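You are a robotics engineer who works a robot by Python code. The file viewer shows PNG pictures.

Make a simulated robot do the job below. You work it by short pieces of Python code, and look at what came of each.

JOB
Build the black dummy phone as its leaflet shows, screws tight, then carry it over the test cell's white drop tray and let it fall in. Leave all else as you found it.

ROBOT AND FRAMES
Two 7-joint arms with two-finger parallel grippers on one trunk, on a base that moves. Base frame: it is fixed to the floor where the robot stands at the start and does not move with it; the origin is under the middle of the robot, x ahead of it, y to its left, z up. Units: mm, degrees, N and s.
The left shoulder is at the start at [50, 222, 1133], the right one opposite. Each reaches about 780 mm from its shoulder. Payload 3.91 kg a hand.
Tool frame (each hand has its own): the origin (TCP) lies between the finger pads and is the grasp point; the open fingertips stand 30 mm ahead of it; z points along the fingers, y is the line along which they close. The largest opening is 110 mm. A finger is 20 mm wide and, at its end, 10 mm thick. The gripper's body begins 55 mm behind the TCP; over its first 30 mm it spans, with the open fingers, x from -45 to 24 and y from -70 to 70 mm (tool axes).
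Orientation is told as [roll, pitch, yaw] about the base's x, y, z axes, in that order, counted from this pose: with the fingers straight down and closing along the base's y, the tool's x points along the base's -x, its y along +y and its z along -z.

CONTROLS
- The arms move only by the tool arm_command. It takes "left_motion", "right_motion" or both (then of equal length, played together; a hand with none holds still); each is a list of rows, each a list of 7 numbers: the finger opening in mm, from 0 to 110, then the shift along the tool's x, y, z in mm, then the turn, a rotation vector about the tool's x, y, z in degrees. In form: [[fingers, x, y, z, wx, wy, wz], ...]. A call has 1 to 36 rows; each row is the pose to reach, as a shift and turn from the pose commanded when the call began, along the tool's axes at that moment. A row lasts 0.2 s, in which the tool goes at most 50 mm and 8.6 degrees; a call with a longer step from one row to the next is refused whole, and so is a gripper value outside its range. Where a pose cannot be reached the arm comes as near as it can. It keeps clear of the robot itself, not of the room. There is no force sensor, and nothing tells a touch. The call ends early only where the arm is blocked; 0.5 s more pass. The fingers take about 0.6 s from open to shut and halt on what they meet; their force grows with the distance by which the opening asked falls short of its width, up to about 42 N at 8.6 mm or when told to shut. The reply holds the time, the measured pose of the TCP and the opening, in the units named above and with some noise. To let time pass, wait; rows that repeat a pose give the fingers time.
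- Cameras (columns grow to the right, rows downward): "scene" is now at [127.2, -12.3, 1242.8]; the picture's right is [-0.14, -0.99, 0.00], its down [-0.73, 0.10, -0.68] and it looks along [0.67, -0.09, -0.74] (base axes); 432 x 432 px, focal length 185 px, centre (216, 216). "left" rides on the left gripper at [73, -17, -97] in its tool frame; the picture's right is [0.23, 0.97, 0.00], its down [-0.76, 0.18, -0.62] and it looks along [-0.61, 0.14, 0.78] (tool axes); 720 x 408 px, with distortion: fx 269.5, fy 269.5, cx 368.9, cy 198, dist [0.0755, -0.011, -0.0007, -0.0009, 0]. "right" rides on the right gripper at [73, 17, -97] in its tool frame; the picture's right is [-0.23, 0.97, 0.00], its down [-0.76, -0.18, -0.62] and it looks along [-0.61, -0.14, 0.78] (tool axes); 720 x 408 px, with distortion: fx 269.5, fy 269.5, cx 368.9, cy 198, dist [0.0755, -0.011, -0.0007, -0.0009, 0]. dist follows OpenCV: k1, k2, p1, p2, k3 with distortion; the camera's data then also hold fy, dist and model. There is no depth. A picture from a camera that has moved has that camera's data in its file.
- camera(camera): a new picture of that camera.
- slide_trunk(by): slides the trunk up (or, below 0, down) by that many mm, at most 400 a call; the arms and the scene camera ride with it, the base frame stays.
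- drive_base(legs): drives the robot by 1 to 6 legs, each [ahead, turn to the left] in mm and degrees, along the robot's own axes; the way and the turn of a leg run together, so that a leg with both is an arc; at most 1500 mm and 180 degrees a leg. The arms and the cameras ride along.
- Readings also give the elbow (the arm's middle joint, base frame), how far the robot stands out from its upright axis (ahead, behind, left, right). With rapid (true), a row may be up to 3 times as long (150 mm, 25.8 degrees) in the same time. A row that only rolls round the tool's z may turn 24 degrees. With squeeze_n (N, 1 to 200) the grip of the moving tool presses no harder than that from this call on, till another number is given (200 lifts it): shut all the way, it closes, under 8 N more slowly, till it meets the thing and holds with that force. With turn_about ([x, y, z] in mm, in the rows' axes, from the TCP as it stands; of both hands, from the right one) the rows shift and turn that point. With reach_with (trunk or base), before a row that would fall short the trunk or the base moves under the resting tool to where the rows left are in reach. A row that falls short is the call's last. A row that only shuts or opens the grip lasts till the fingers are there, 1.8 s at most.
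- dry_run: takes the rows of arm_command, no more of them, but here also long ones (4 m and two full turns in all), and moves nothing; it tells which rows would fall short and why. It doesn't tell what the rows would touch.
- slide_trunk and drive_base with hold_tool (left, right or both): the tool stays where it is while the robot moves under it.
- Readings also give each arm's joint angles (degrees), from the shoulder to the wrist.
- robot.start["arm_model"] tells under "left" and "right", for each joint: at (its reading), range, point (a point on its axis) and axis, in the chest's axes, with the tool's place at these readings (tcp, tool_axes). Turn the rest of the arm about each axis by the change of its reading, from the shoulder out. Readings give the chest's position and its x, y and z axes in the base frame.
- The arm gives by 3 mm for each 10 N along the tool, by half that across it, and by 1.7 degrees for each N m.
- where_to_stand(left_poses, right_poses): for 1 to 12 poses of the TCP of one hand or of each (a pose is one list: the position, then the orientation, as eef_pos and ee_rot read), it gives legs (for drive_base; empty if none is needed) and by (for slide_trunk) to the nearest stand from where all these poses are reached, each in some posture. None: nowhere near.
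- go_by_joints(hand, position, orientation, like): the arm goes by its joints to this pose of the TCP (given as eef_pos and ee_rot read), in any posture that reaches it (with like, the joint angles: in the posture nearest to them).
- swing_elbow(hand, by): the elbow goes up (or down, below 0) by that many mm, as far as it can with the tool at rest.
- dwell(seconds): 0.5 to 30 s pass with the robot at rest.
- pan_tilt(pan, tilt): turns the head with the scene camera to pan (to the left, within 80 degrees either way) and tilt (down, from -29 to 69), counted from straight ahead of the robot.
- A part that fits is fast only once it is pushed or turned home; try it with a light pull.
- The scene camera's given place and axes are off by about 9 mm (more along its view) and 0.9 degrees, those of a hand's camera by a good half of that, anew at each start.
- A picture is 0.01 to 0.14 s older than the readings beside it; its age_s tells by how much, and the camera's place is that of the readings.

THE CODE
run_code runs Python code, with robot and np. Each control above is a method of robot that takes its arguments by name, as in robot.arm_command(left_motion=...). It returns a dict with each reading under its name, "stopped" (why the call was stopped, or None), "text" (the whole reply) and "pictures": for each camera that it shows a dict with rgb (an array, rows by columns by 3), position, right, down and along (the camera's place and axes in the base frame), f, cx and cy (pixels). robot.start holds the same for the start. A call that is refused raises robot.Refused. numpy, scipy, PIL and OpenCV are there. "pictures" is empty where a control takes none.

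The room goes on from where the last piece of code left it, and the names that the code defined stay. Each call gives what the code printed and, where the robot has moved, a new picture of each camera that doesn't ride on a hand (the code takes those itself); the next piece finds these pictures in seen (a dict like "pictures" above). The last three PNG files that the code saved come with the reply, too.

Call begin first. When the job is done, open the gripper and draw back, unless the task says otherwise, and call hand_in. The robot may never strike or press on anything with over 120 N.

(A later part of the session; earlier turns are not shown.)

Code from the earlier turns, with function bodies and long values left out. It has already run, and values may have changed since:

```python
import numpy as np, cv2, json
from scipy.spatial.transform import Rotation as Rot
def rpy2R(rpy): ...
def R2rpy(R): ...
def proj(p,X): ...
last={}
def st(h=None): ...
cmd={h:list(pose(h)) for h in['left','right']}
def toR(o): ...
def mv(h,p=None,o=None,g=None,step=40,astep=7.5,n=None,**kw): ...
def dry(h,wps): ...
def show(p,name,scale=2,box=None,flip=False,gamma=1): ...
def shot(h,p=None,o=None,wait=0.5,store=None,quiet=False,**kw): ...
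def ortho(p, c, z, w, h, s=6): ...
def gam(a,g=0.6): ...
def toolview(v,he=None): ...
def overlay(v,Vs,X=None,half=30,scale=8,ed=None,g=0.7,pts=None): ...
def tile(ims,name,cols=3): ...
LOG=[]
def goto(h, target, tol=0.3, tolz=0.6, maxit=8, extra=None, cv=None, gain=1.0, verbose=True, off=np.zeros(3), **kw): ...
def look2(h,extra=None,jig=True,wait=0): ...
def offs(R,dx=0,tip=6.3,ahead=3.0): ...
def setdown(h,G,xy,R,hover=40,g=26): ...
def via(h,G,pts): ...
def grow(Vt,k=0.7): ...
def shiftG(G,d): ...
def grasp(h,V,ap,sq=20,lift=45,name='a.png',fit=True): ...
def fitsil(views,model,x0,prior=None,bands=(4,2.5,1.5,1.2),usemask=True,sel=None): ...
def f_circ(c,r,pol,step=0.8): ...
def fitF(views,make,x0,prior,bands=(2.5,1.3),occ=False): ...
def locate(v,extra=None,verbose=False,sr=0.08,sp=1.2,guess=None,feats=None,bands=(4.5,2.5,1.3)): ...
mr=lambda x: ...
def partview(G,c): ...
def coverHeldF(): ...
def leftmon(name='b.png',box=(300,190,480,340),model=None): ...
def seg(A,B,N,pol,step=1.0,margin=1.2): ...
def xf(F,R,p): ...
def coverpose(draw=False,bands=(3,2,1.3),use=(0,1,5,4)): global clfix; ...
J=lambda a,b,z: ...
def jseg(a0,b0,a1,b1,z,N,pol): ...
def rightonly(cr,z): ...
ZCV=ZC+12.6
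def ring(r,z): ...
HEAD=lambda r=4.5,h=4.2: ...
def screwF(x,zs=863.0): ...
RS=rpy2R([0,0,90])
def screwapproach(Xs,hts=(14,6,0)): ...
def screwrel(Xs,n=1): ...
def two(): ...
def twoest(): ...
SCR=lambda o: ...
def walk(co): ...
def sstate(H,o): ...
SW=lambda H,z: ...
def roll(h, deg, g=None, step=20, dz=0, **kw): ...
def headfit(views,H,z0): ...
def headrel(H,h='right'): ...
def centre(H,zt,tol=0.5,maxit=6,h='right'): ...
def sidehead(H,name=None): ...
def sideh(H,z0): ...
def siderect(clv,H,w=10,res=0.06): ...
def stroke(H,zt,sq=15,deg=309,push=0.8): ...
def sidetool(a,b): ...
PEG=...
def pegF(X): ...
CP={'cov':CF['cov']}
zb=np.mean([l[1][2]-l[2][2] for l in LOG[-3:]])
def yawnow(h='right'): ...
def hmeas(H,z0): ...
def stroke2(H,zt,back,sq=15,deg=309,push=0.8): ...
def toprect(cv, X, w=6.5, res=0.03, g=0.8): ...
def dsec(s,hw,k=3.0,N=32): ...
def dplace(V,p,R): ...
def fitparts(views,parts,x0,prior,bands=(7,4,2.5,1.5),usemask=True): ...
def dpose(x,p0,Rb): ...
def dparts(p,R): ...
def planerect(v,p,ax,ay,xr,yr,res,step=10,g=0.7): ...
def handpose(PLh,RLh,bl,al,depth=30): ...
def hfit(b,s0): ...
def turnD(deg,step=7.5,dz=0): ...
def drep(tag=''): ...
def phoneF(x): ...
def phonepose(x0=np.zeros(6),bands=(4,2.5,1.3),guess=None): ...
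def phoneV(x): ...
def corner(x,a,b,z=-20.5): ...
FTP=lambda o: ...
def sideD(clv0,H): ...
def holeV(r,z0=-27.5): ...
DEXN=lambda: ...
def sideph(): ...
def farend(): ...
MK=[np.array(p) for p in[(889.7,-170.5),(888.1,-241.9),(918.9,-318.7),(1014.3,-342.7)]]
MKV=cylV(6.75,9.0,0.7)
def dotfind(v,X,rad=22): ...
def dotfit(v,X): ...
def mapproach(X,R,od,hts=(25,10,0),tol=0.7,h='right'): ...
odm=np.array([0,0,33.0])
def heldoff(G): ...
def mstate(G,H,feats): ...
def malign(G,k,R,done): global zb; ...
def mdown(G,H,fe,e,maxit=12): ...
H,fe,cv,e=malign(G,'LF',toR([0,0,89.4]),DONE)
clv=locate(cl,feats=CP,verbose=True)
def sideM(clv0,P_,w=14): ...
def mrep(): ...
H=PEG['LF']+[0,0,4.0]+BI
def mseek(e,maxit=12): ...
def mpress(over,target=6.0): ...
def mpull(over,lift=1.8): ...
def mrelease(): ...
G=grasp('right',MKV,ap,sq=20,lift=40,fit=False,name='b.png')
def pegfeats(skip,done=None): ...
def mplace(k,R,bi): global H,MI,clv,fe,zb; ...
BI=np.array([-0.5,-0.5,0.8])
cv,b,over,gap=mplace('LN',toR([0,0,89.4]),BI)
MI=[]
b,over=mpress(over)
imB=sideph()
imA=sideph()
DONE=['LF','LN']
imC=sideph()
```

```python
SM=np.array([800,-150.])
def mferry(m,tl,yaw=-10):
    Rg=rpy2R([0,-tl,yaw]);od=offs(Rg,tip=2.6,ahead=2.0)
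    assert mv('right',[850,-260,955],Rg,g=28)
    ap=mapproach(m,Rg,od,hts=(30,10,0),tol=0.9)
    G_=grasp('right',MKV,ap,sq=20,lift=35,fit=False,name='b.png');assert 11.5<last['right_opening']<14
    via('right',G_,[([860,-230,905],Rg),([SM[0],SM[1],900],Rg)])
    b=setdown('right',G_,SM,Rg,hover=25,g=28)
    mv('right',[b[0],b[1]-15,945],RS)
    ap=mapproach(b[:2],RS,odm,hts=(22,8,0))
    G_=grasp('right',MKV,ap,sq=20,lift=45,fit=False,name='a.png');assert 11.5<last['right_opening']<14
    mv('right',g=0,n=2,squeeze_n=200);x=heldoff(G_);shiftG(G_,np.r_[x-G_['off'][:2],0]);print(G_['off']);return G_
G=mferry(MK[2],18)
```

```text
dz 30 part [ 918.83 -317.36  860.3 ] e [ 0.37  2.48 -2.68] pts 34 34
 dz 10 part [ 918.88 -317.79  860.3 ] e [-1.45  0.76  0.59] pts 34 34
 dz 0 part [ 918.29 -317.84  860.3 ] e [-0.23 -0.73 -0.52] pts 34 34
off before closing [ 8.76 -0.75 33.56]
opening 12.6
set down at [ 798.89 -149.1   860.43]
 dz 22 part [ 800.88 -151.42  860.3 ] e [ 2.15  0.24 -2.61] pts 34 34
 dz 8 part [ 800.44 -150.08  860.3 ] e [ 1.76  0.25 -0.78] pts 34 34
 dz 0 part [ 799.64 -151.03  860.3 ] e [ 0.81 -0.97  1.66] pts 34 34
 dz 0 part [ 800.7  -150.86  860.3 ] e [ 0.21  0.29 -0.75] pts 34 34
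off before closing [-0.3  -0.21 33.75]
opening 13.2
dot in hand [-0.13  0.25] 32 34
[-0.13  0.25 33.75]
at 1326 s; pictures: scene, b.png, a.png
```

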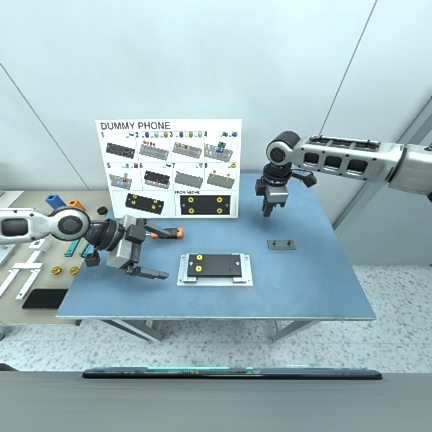

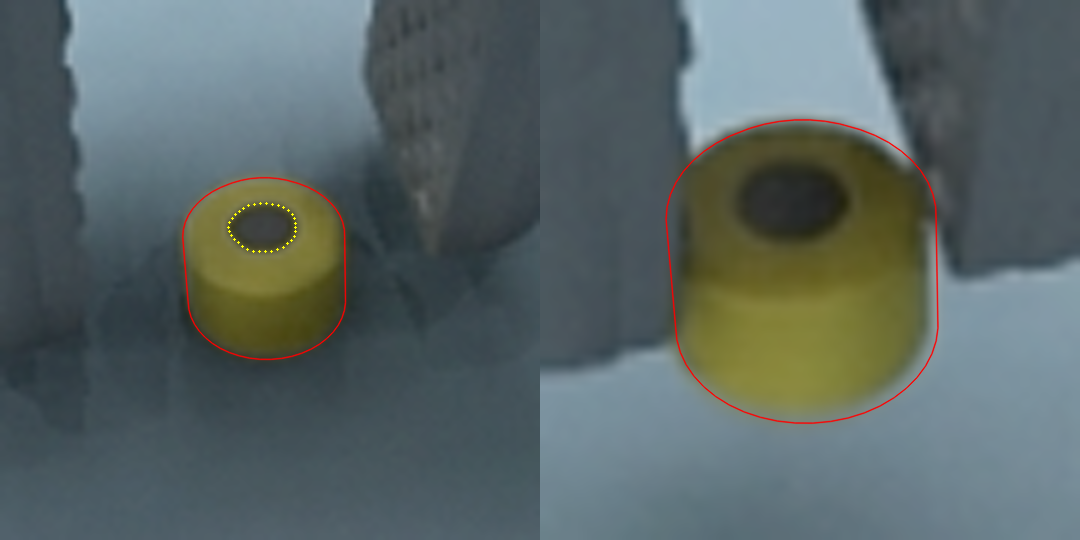

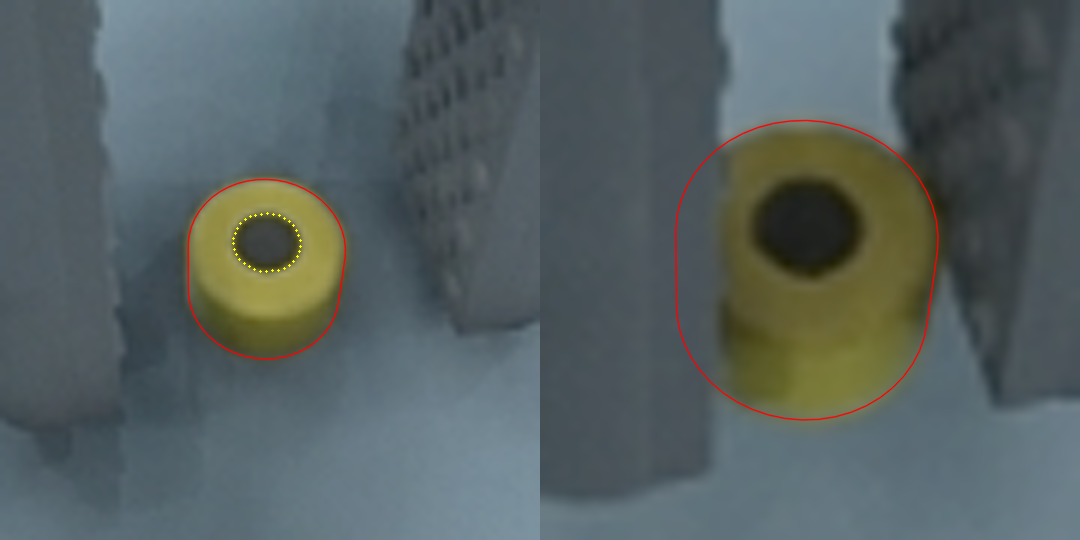

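```python
def heldtilt(c,z):
    tv=toolview(c);m=np.ones((408,720),np.uint8);o=c['open']/2
    for sg in(1,-1):
        b=[[x,sg*(o+y),zz] for x in(-9.8,9.8) for y in(0.3,11) for zz in(0,29.8)]
        cv2.fillConvexPoly(m,np.round(cv2.convexHull(proj(tv,b).astype(np.float32))).astype(np.int32),0)
    tv['mask']=m;V0=MKV*[1,1,-1]+[0,0,4.5]
    mod=lambda x:V0@Rot.from_euler('y',x[1],degrees=True).as_matrix().T+[x[0],0.3,z-4.5]
    x,inf=fitsil([tv],mod,[0,0],prior=[2,15],bands=(2,1.5,1.2),sel=lambda v,E,n:np.abs(n[:,1])>0.6)
    tv2=toolview(c);tv2['mask']=np.ones((408,720),np.uint8)
    d,_=fitF([tv2],lambda x:[f_circ([x[0],x[1],z-9],2.75,1,0.5)],[0,0.3],[2,2],bands=(3,2,1.3))
    V=mod(x);print('sil',x,inf['inl'],inf['n'],'dot x',d,'top from sil %.2f'%(x[0]-4.5*np.sin(np.radians(x[1]))))
    # bottom edge alone
    xb,_=fitsil([tv],lambda x:MKV*[1,1,-1]+[x[0],0.3,z],[0.],prior=[2],bands=(2,1.3),sel=lambda v,E,n:n[:,1]<-0.7)
    xt,_=fitsil([tv],lambda x:MKV*[1,1,-1]+[x[0],0.3,z],[0.],prior=[2],bands=(2,1.3),sel=lambda v,E,n:n[:,1]>0.7)
    print('   bottom edge x %.2f, top edge x %.2f, dot %.2f'%(xb[0],xt[0],d[0]));return xb[0],d[0]
heldtilt(shot('right',wait=0,quiet=True),G['off'][2])
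for l in (cv,): heldtilt(l,32.56)
```

```text
sil [-0.23 11.3 ] 32 32 dot x [-0.12  0.26] top from sil -1.11
   bottom edge x -0.23, top edge x 0.01, dot -0.12
sil [-0.5   0.84] 25 27 dot x [-0.5   0.36] top from sil -0.56
   bottom edge x -0.41, top edge x -0.69, dot -0.50
at 1326 s; pictures: none, as the robot has not moved
```

```python
def mregrip(G_,xy):
    b=setdown('right',G_,xy,RS,hover=20,g=26)
    return mvert(b[:2])
def mvert(xy):
    ap=mapproach(xy,RS,np.array([0,0,32.3]),hts=(15,0),tol=0.6)
    mv('right',g=17,n=2,squeeze_n=10)
    G_=grasp('right',MKV,ap,sq=10,lift=45,fit=False,name='a.png');assert 11.5<last['right_opening']<14
    mv('right',g=0,n=2,squeeze_n=200);x=heldoff(G_);shiftG(G_,np.r_[x-G_['off'][:2],0]);print(G_['off']);heldtilt(shot('right',wait=0,quiet=True),G_['off'][2]);return G_
G=mregrip(G,SM)
c=shot('right',wait=0,quiet=True);tile([overlay(toolview(c),G['Vt'],half=27,scale=10),overlay(toolview(cv),G['Vt'],half=27,scale=10)],'b.png',2)
```

```text
set down at [ 800.   -150.39  859.23]
 dz 15 part [ 799.43 -151.31  860.3 ] e [ 0.8  -0.43  0.68] pts 34 34
 dz 0 part [ 799.49 -151.25  860.3 ] e [ 0.33 -0.19 -0.49] pts 34 34
off before closing [ 0.19 -0.33 32.79]
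opening 13.5
dot in hand [0.24 0.47] 34 34
[ 0.24  0.47 32.79]
sil [  0.38 -12.21] 27 30 dot x [0.24 0.47] top from sil 1.34
   bottom edge x -0.03, top edge x 0.52, dot 0.24
at 1336 s; pictures: scene, a.png, b.png
```

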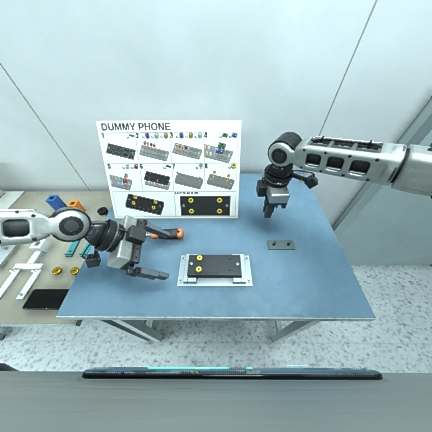

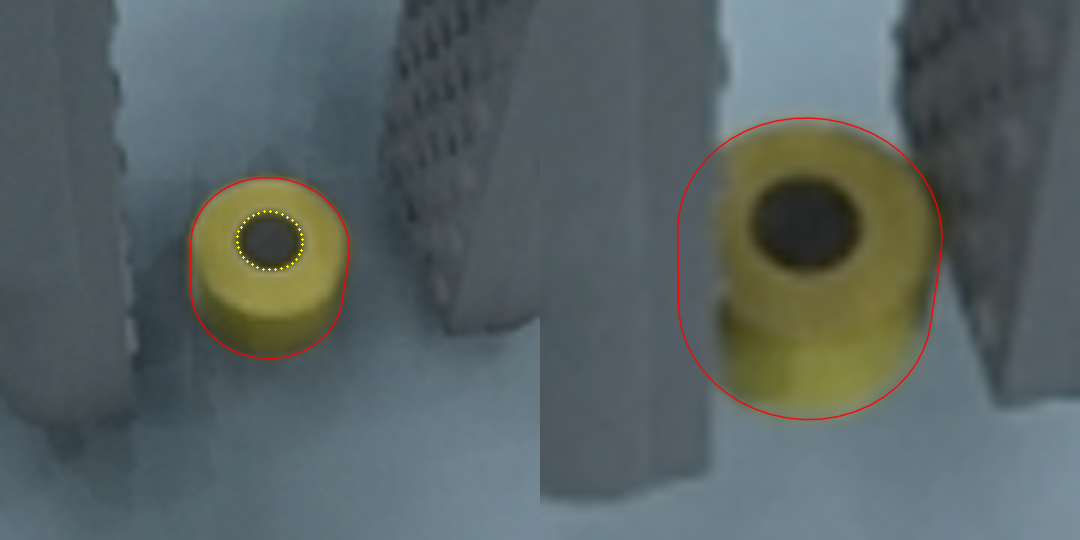

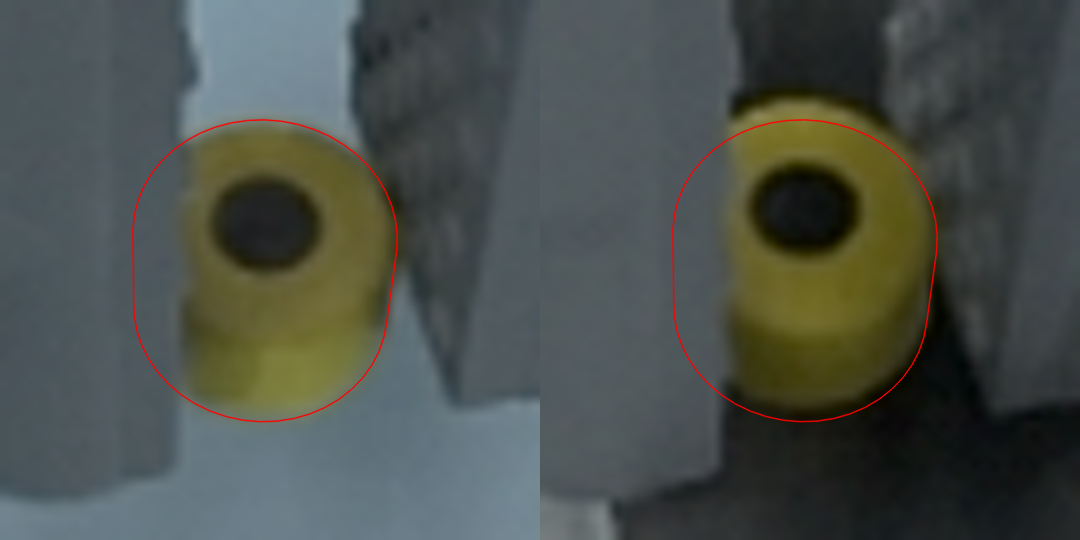

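```python
mv('left',[655,115,942],[0,-42,-82])
mv('right',[720,-90,965],RS)
cv,b,over,gap=mplace('RF',toR([0,0,89.4]),BI)
tile(MI[:2]+MI[-6:],'a.png',4)
```

```text
loc [655.2  114.52 942.35] [  0.42 -41.79 -82.25] vs meas [ 1.05 -0.94 -0.35  0.41  0.04 -0.24] n 292 254 med 0.14 sd [0.09 0.2  0.08] {'cov': 224, 'pRN': 12, 'dLF': 28, 'dLN': 28}
mid [-1.24  0.11  0.39] 101 108 [ 0.1   0.45 89.35] [0.07 0.14 0.12]
low [ 0.82  0.11 -0.03] 100 105 [0.07 0.12 0.11]
   b [-0.81 -0.08  1.53] over 0.1 inl 101 105 open 12.9
     side gap 3.8
   b [-0.89 -0.08  1.47] over 1.0 inl 102 105 open 12.9
     side gap 3.7
  wiggle 1
   b [ 0.49 -1.67  0.28] over -0.1 inl 99 101 open 12.9
     side gap 2.9
   b [-0.12 -0.86 -0.65] over -0.1 inl 97 101 open 12.9
     side gap 1.8
   b [-0.02 -0.59 -1.91] over -0.3 inl 99 101 open 12.9
     side gap -0.4
   b [-0.02 -0.57 -1.97] over 0.6 inl 99 101 open 12.9
     side gap -0.7
   b [ 0.   -0.75 -2.61] over 1.0 inl 99 100 open 12.9
     side gap -3.0
   b [ 0.01 -0.91 -2.59] over 2.0 inl 99 100 open 12.9
     side gap -3.0
at 1351 s; pictures: scene, a.png
```

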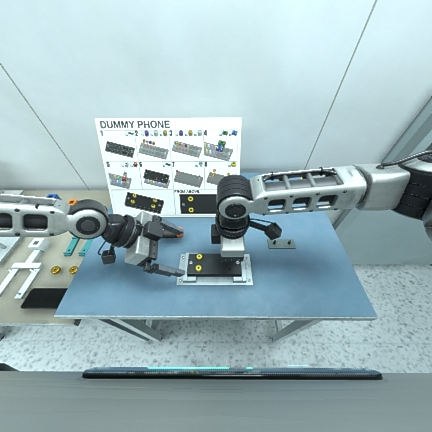

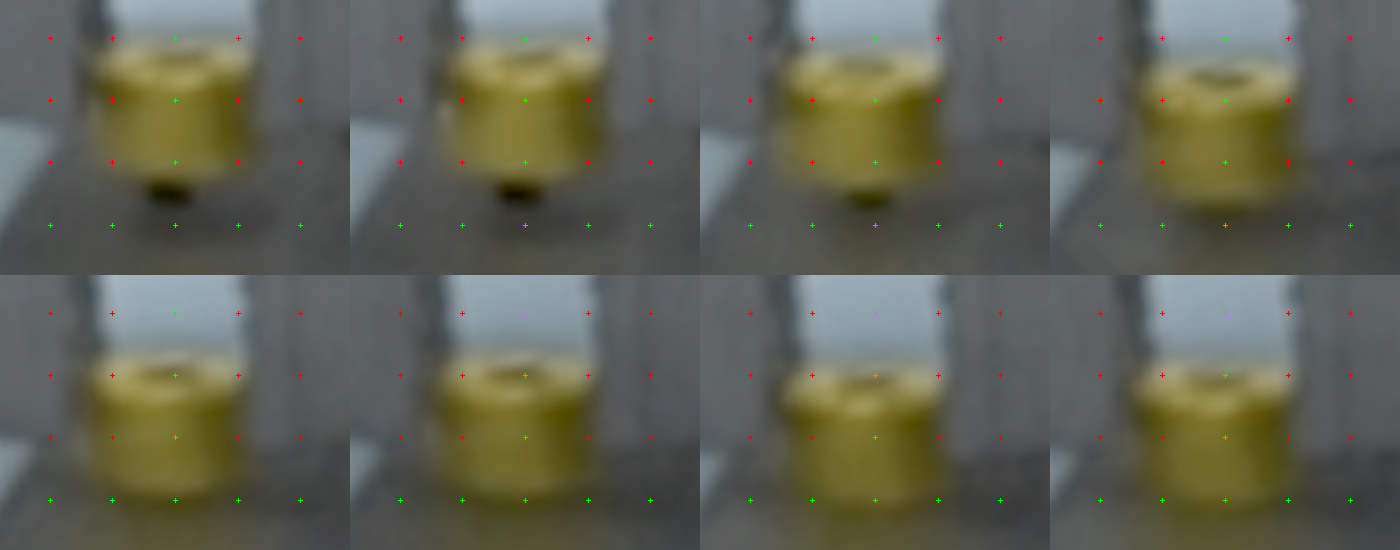

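```python
def sideph2(box=(290,100,440,220)):
    cl=shot('left',wait=0,quiet=True);return show(cl,'c.png',4,box=box,flip=True,gamma=0.7),cl
def leftpose(cl):
    q=dict(clv);q['rgb']=cl['rgb']
    for k in('g32','f32'): q.pop(k,None)
    xx,inf=fitF([q],lambda x:phoneF(x)[:1],np.zeros(6),[1,0.3,3,3,3,1],bands=(4,2.5,1.3));return xx
def finish(over):
    global MI
    MI=[];b,over=mpress(over)
    mv('right',cmd['right'][0]+[0,0,over-0.3],step=2);_,b0,o,_=mrep();imB,cB=sideph2();x0=leftpose(cB);up=0
    for k in range(4):
        dz=2.0 if k==0 else 0.8;mv('right',cmd['right'][0]+[0,0,dz],step=1);up+=dz;_,b1,o,_=mrep();imA,cA=sideph2();x1=leftpose(cA)
        print('   phone rose %.1f'%(x1[2]-x0[2]),'tilt',x1[3:5]-x0[3:5],'marker vs cover %.1f'%(b1[2]-b0[2]))
        if x1[2]-x0[2]>0.7 or b1[2]-b0[2]>2: break
    mv('right',cmd['right'][0]+[0,0,-up-1.0],step=1);mrep()
    mrelease();imC,cC=sideph2();print('after',leftpose(cC)-x0);tile([imB,imA,imC],'a.png',3)
finish(over);DONE=['LF','LN','RF']
```

```text
b [ 0.03 -1.25 -2.58] over 3.6 inl 100 100 open 12.9
     side gap -3.0
   b [ 0.03 -1.21 -2.58] over 5.2 inl 99 100 open 12.9
     side gap -3.0
   b [ 0.   -1.18 -2.56] over 6.1 inl 98 100 open 12.9
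     side gap -3.0
   b [ 0.02 -1.19 -2.53] over 0.3 inl 99 100 open 12.9
     side gap -3.0
   b [ 0.   -1.22 -2.5 ] over -1.6 inl 99 100 open 12.9
     side gap -1.8
   phone rose 0.1 tilt [-0.09  0.25] marker vs cover 0.0
   b [ 0.   -1.23 -2.49] over -2.4 inl 98 100 open 12.9
     side gap -2.5
   phone rose 1.0 tilt [-0.76 -0.07] marker vs cover 0.0
   b [-0.   -1.32 -2.5 ] over 1.4 inl 99 99 open 12.9
     side gap -3.0
open 16.9
after [-0.22 -0.87 -0.05  0.05 -0.21  0.01]
at 1359 s; pictures: scene, c.png, a.png
```

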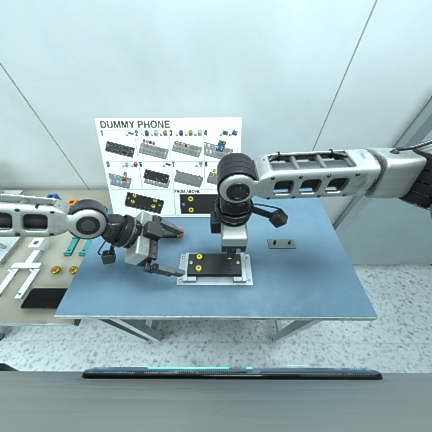

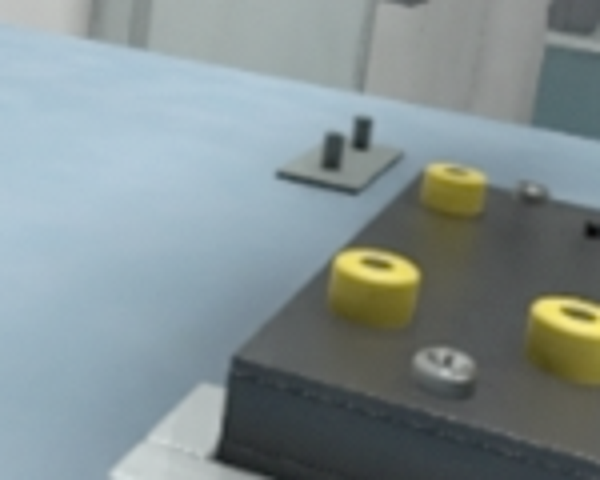

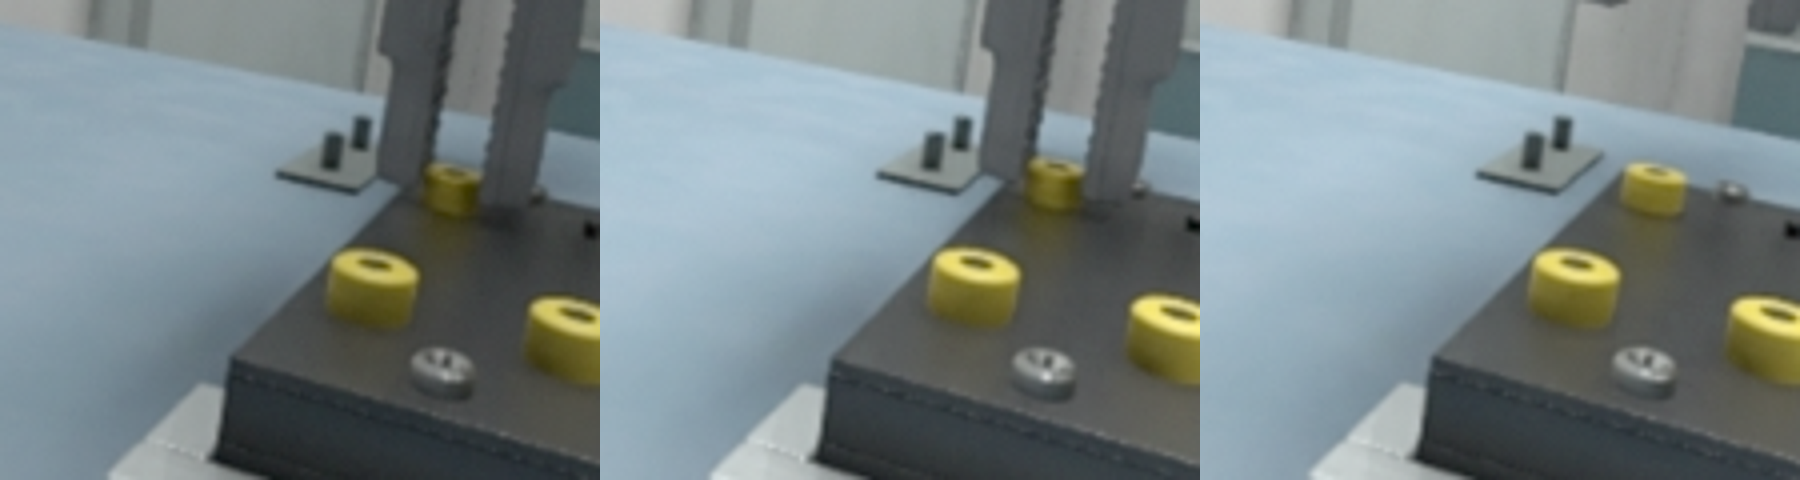

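```python
mv('right',[700,-70,970],RS);mv('right',[740,-140,965],[0,0,30],g=28)
Rg=rpy2R([0,-34,-10]);od=offs(Rg,tip=2.4,ahead=2.0);Xg=np.r_[MK[3],860.3]
t=dry('right',[([850,-260,955],Rg),(Xg+[0,0,35]-Rg@od,Rg),(Xg-Rg@od,Rg)]);print(t);assert 'every row' in t
assert mv('right',[850,-260,955],Rg,g=28)
ap=mapproach(MK[3],Rg,od,hts=(30,10,0),tol=0.9)
G_=grasp('right',MKV,ap,sq=20,lift=35,fit=False,name='b.png');assert 11.5<last['right_opening']<14
t=dry('right',[(np.array([880,-250,905])-Rg@G_['off'],Rg),(np.r_[SM[0]+30,SM[1]-30,860]-Rg@G_['off'],Rg)]);print(t)
```

```text
every row is in reach
 dz 30 part [1014.26 -342.05  860.3 ] e [ 2.86 -0.61 -4.97] pts 34 34
 dz 10 part [1013.07 -341.97  860.3 ] e [-1.64  2.12 -1.03] pts 34 34
 dz 0 part [1012.93 -342.29  860.3 ] e [-0.2   2.94  1.71] pts 34 34
 dz 0 part [1014.61 -340.93  860.3 ] e [ 0.27  0.57 -0.22] pts 34 34
off before closing [ 9.27  0.61 33.38]
opening 12.9
every row is in reach
at 1372 s; pictures: scene, b.png
```

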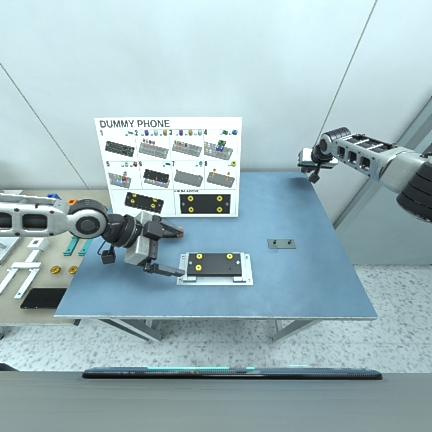

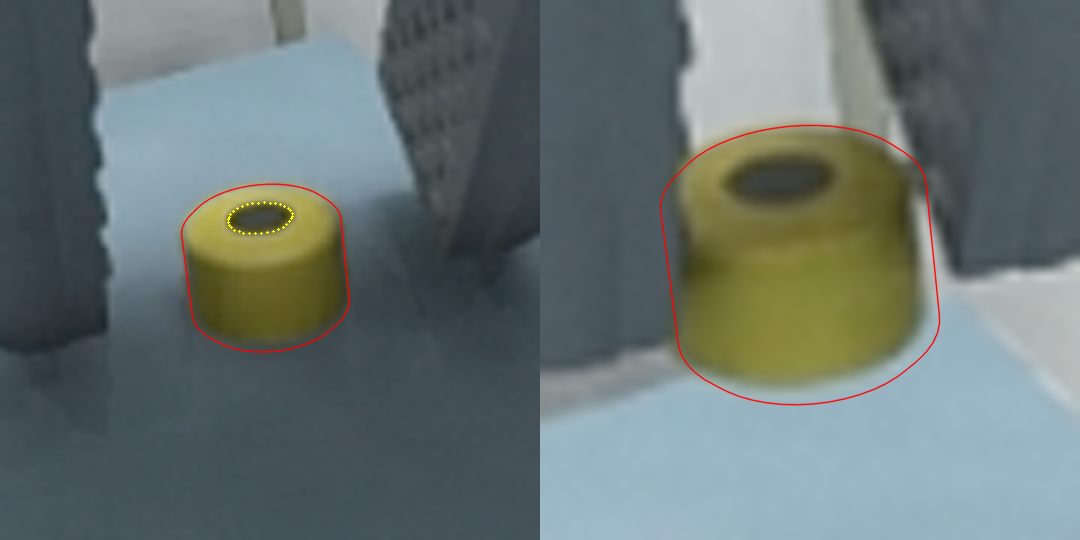

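```python
SM2=SM+[30,-30]
via('right',G_,[([880,-250,905],Rg),([SM2[0],SM2[1],895],Rg)])
b=setdown('right',G_,SM2,Rg,hover=25,g=28);c=shot('right',wait=0,quiet=True)
mv('right',[b[0],b[1]-15,945],RS)
ap=mapproach(b[:2],RS,odm,hts=(25,),tol=3);imq=ap['ims'][0]
G=mvert(ap['X'][:2]);tile([imq],'b.png',1)
```

```text
set down at [ 829.63 -181.46  860.12]
 dz 25 part [ 831.59 -182.84  860.3 ] e [ 3.58 -0.25 -0.56] pts 34 34
 dz 25 part [ 832.   -182.51  860.3 ] e [ 0.19  0.44 -1.62] pts 34 34
 dz 15 part [ 832.34 -181.93  860.3 ] e [ 0.85  1.51 -2.03] pts 34 34
 dz 0 part [ 832.59 -181.82  860.3 ] e [ 0.72  0.25 -1.81] pts 34 34
 dz 0 part [ 832.3  -182.93  860.3 ] e [-0.07  0.08  0.52] pts 34 34
off before closing [-0.07  0.08 31.79]
opening 13.3
dot in hand [-0.04  0.41] 34 34
[-0.04  0.41 31.79]
sil [  0.03 -11.97] 29 29 dot x [-0.05  0.41] top from sil 0.96
   bottom edge x -0.32, top edge x 0.14, dot -0.05
at 1390 s; pictures: scene, a.png, b.png
```

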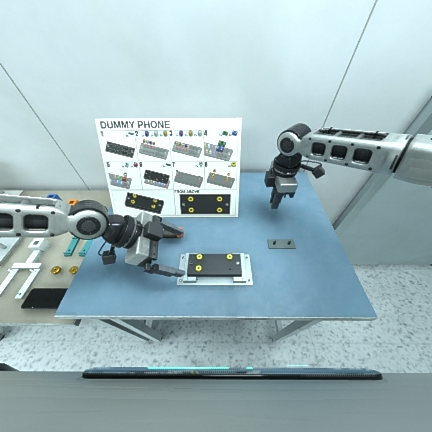

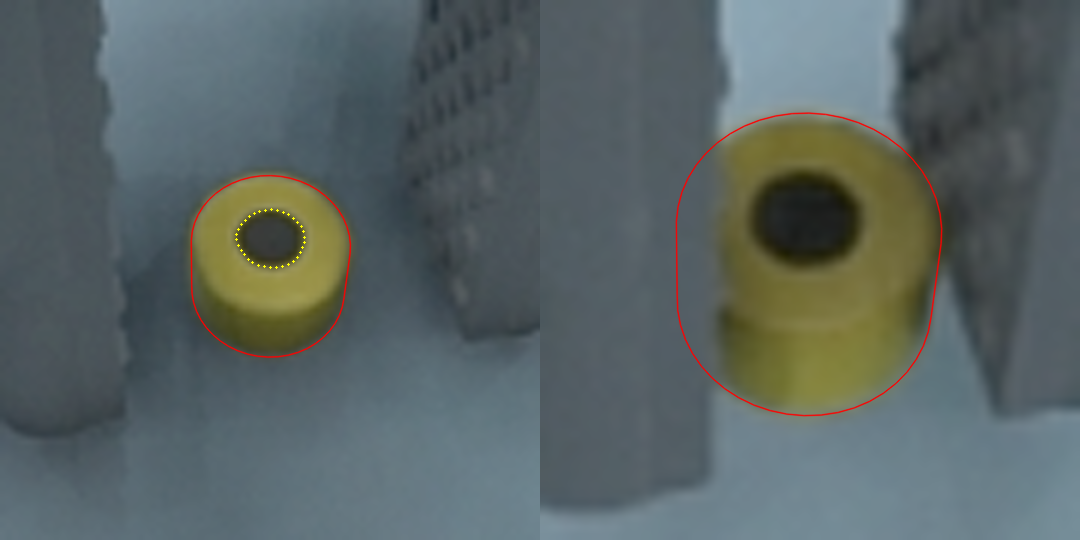

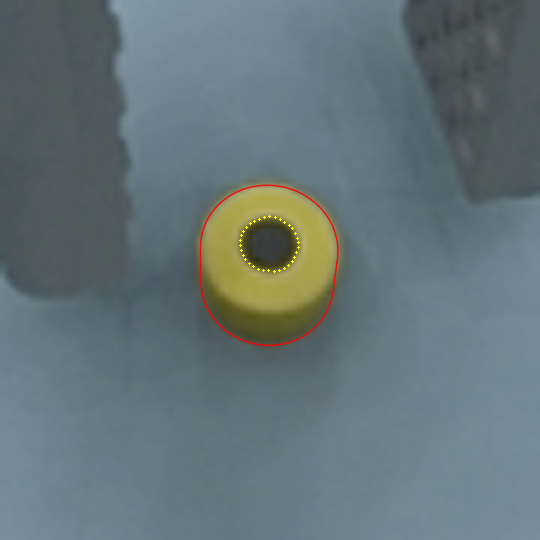

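```python
mv('left',[640,135,942],[0,-42,-85])
mv('right',[740,-130,965],[0,0,20]);mv('right',[660,-60,965],[0,0,-70])
cv,b,over,gap=mplace('RN',toR([0,0,-90.6]),np.array([0.5,0.6,1.4]))
tile(MI[:2]+MI[-6:],'a.png',4)
```

```text
loc [639.98 134.83 941.15] [  0.31 -41.82 -85.15] vs meas [-0.5  -0.46  0.25  0.38  0.03 -0.15] n 299 257 med 0.11 sd [0.1  0.25 0.12] {'cov': 216, 'dLF': 28, 'dLN': 28, 'dRF': 27}
mid [ 0.46 -0.32 -0.26] 111 135 [  0.1   -0.24 -90.62] [0.07 0.17 0.12]
low [ 0.2  -0.11 -0.54] 118 136 [0.07 0.21 0.14]
   b [-0.2   0.1   2.03] over 0.3 inl 119 136 open 12.8
     side gap 6.4
   b [-0.22 -1.06  2.  ] over 1.2 inl 110 135 open 12.8
     side gap 6.4
  wiggle 1
   b [-1.11  0.03  1.06] over 0.3 inl 111 135 open 12.8
     side gap 5.5
   b [-1.28 -0.07  0.93] over 1.2 inl 113 135 open 12.8
     side gap 5.3
  wiggle 2
   b [ 0.02 -0.95  0.46] over 0.7 inl 112 134 open 12.8
     side gap 4.9
   b [-0.04 -0.79 -0.04] over 1.2 inl 108 135 open 12.8
     side gap 4.2
  wiggle 3
   b [0.62 1.17 0.14] over 1.4 inl 113 134 open 12.8
     side gap 4.3
  wiggle 4
   b [-0.28  0.89  0.32] over 1.5 inl 114 135 open 12.8
     side gap 4.5
  wiggle 5
   b [-0.42  0.76 -0.54] over 0.7 inl 120 135 open 12.8
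     side gap 3.6
   b [-0.44  0.74 -1.52] over 0.7 inl 115 134 open 12.8
     side gap 2.6
   b [-0.46  0.72 -1.66] over 1.6 inl 119 135 open 12.8
     side gap 2.5
at 1417 s; pictures: scene, a.png
```

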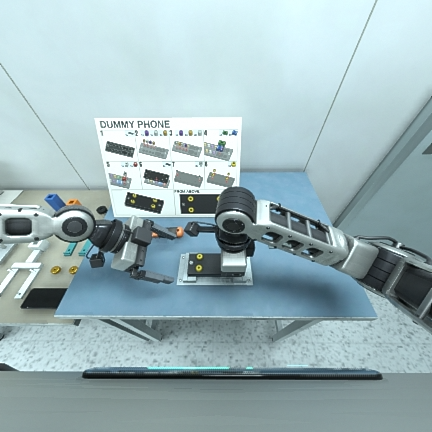

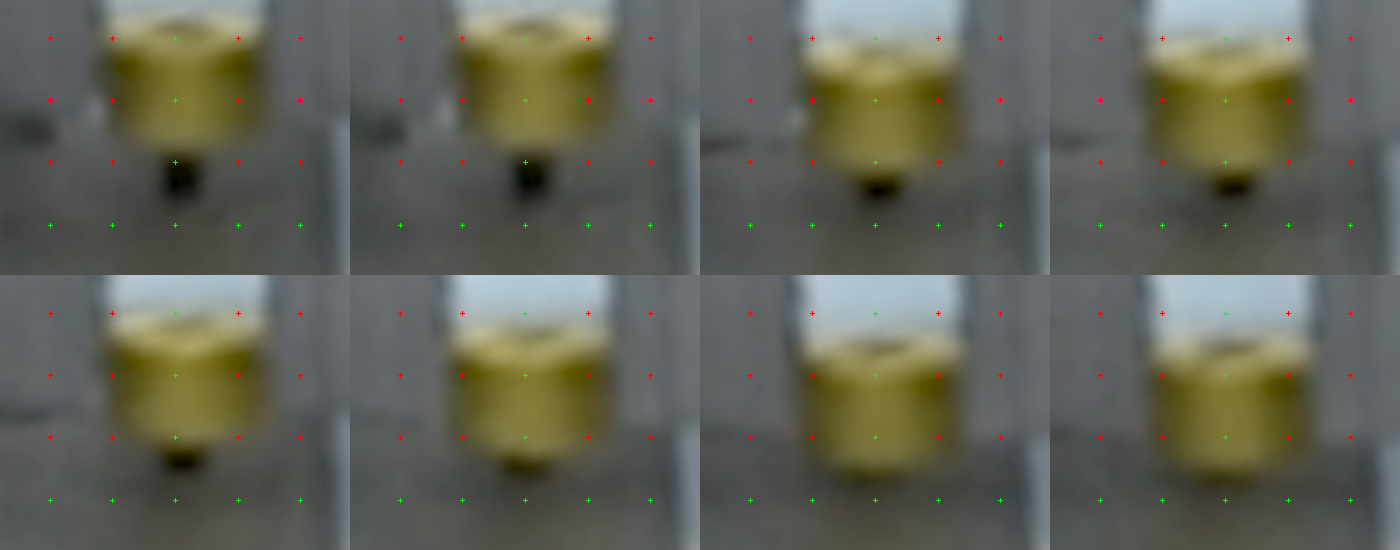

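```python
MI=[]
for k in range(5):
    mv('right',cmd['right'][0]+[0,0,-1.0]);cv,b,over,gap=mrep()
    if over>2.5: break
tile(MI,'b.png',5)
sideph2=lambda box=(270,100,420,220):(lambda cl:(show(cl,'c.png',4,box=box,flip=True,gamma=0.7),cl))(shot('left',wait=0,quiet=True))
assert b[2]<-3.2
finish(over);DONE=['LF','LN','RF','RN']
```

```text
b [-0.41  0.78 -2.71] over 1.5 inl 116 135 open 12.8
     side gap 1.2
   b [-0.32  0.87 -3.78] over 1.4 inl 119 136 open 12.8
     side gap -1.4
   b [-0.04  0.45 -3.74] over 2.5 inl 124 134 open 12.8
     side gap -0.6
   b [-0.05  0.44 -3.75] over 3.5 inl 122 134 open 12.8
     side gap -0.5
   b [-0.06  0.5  -3.76] over 5.1 inl 121 134 open 12.8
     side gap -0.6
   b [-0.07  0.51 -3.77] over 6.0 inl 122 134 open 12.8
     side gap -0.7
   b [-0.05  0.43 -3.78] over 0.3 inl 128 133 open 12.9
     side gap -0.5
   b [-0.03  0.42 -3.69] over -1.6 inl 125 133 open 12.9
     side gap 0.7
   phone rose 0.5 tilt [-0.54 -0.11] marker vs cover 0.1
   b [-0.05  0.46 -3.57] over -2.3 inl 120 135 open 12.9
     side gap 2.6
   phone rose 2.2 tilt [-1.82  0.66] marker vs cover 0.2
   b [-0.04  0.46 -3.71] over 1.4 inl 121 133 open 12.9
     side gap -1.2
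open 16.7
after [-0.23  0.38 -0.35 -0.13 -0.94 -0.03]
at 1427 s; pictures: scene, b.png, c.png, a.png
```

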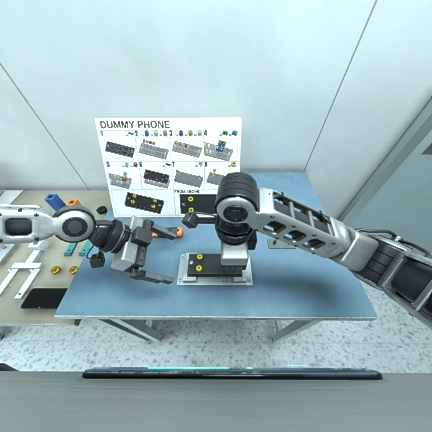

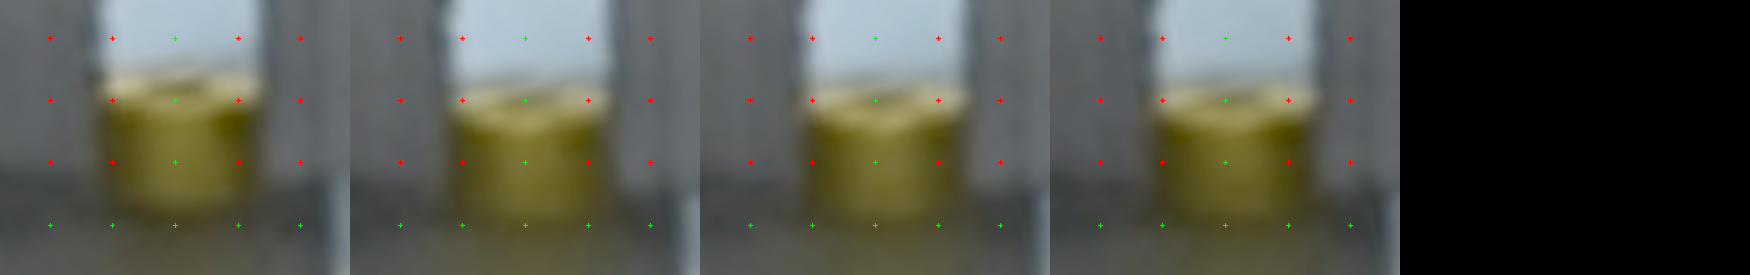

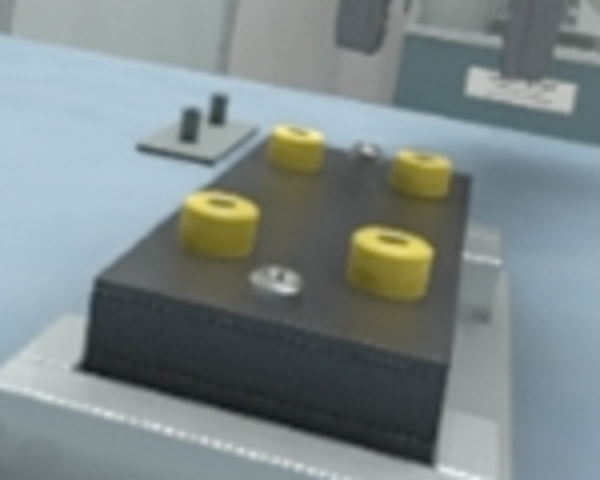

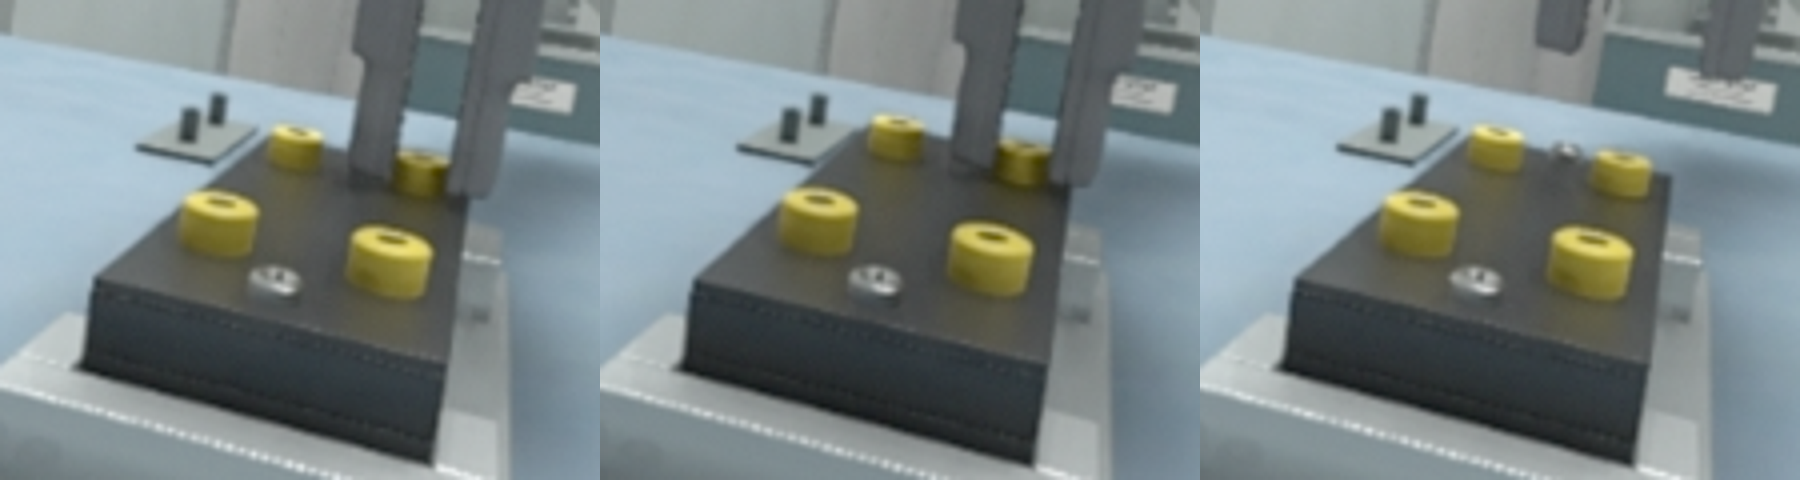

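```python
mv('left',[640,165,942],[0,-42,-85])
RA=toR([0,0,89.4]);P2=PEG['LN']
mv('right',[630,-20,975],[0,0,0]);mv('right',[P2[0],P2[1],955],RA,g=21)
X=P2.copy();bias=np.zeros(3)
for dz in(14,0,0,0):
    mv('right',X+[0,0,33.3+dz]+bias,RA,step=8);cv=look2('right',jig=False);D,inf=dotfit(cv,X+[0,0,9]);X[:2]=D[:2];p,Rt=cv['tool'];e=X+[0,0,33.3+dz]-p
    bias+=0.7*(cmd['right'][0]-p-bias);print(dz,X,e,inf['inl'])
    if dz==0 and np.abs(e).max()<0.6: break
cl=shot('left',wait=0.5,quiet=True);fe=pegfeats(['LF','LN','RF','RN']);clv=locate(cl,feats={'cov':CP['cov'],'dLF':fe['dLF'],'dRF':fe['dRF']},verbose=True)
mv('right',g=0,n=5,squeeze_n=15);mv('right',g=0,n=3,squeeze_n=200);print(last['right_opening'])
mv('right',cmd['right'][0]+[0,0,-5],step=1.5);mv('right',cmd['right'][0]+[0,0,5],step=1.5)
imB,cB=sideph2();x0=leftpose(cB);up=0
for k in range(5):
    dz=1.2 if k==0 else 0.8;mv('right',cmd['right'][0]+[0,0,dz],step=1);up+=dz;imA,cA=sideph2();x1=leftpose(cA);print('phone rose',x1-x0)
    if x1[2]-x0[2]>0.7: break
mv('right',cmd['right'][0]+[0,0,-up-0.7],step=1);mrelease();imC,cC=sideph2();print('after',leftpose(cC)-x0);tile([imB,imA,imC],'a.png',3)
```

```text
STOPPED/SHORT None [  0.18  -3.32 -12.9 ]
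14 [620.31  49.91 894.75] [-0.55 -3.52  1.02] 33
0 [620.89  50.06 894.75] [ 0.93  0.05 -0.22] 34
0 [620.73  50.37 894.75] [ 0.13  0.65 -0.9 ] 33
0 [619.67  51.07 894.75] [-0.35  0.09  0.98] 33
loc [636.31 164.38 942.57] [  0.4  -41.21 -84.54] vs meas [-1.01 -0.21  2.97  0.99  0.02  0.53] n 148 121 med 0.15 sd [0.45 1.21 0.47] {'cov': 112, 'dLF': 28, 'dRF': 8}
12.6
phone rose [-0.33  0.03  0.57  0.28  0.06 -0.12]
phone rose [-0.17 -0.12  0.82  0.49 -0.14 -0.14]
open 16.5
after [-2.67 -0.02 -0.42 -0.03 -0.32 -1.83]
at 1447 s; pictures: scene, c.png, a.png
```

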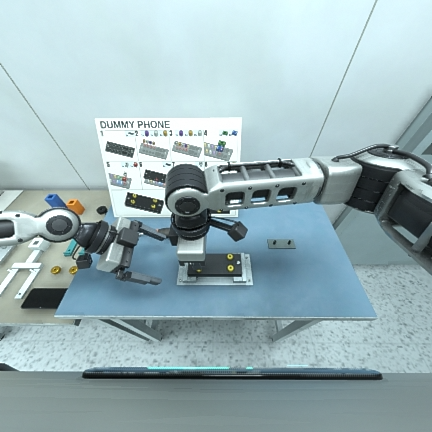

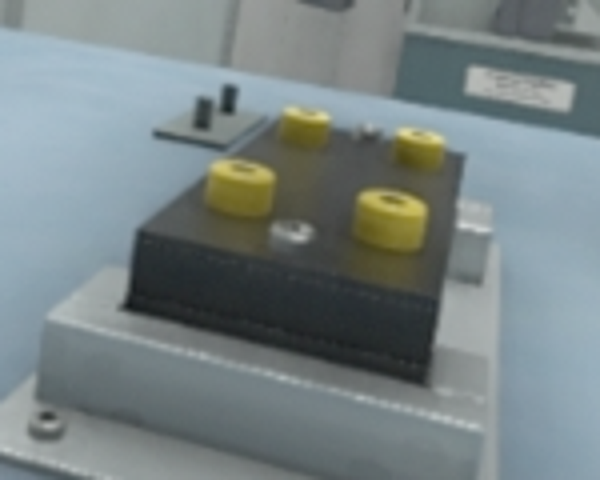

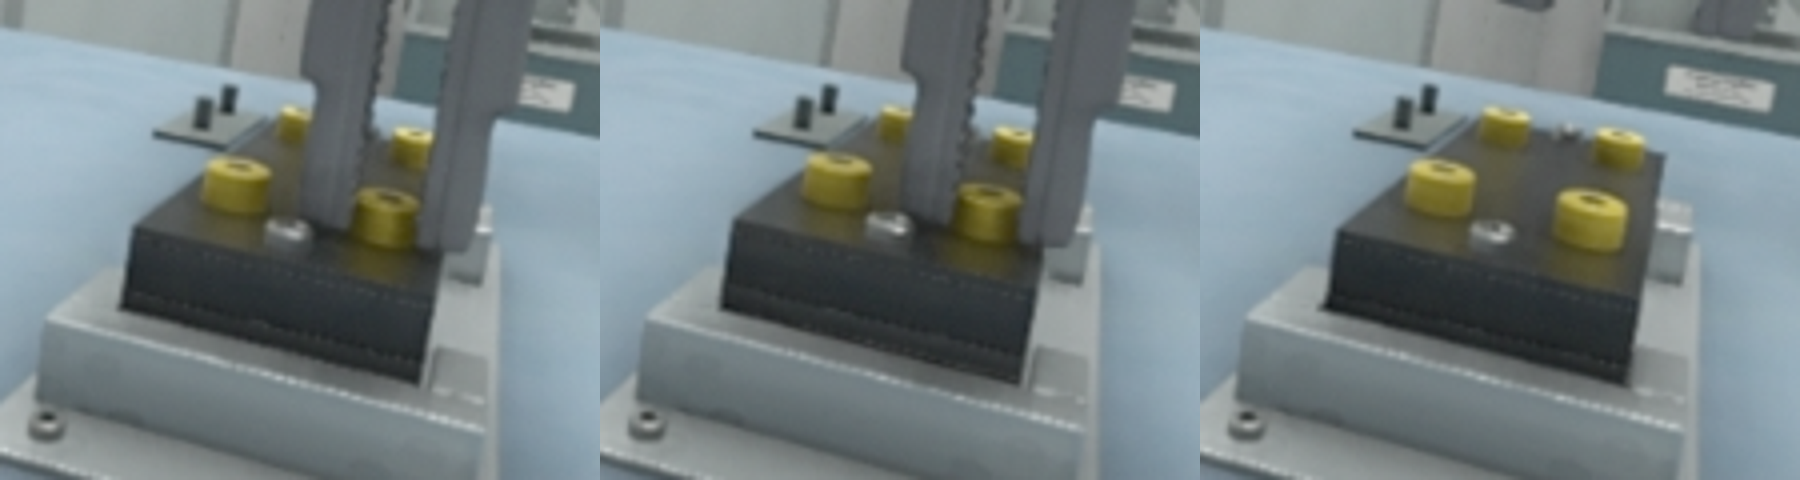

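```python
mv('left',[630,290,1020],[0,-15,-60])
mv('right',[625,40,1010],RS,g=90);c=shot('right',wait=0.5);cv=locate(c,feats=CP if False else {'cov':CP['cov']},verbose=True)
show(c,'a.png',2,flip=True,gamma=0.7)
tile([gam(ortho(cv,(636,10),ZCV+5,170,80,7),0.7)],'b.png',1);st()
```

```text
True err [0.74 1.02 0.4 ] [0.3 0.5 0. ] [78.9, 8.1, -86.6, 107.0, 80.5, -94.5, 7.8]
loc [ 626.06   40.98 1010.47] [ 0.51 -0.3  89.82] vs meas [ 0.33 -0.05  0.07  0.    0.01 -0.18] n 108 108 med 0.05 sd [0.35 0.55 1.05] {'cov': 108}
left W [ 628.68  288.13 1018.1 ] rpy [  0.1 -15.3 -60. ] open 109.9 q [104.5, 88.9, -112.6, 132.7, 88.9, -69.2, -16.5] elb [ 385.31  515.9  1235.2 ]
right W [ 625.74   41.02 1010.4 ] rpy [ 0.5 -0.3 90. ] open 89.6 q [78.9, 8.1, -86.6, 107.0, 80.5, -94.5, 7.8] elb [ 649.01 -248.95 1180.3 ]
t 1449.9 stopped None
at 1450 s; pictures: scene, a.png, b.png
```

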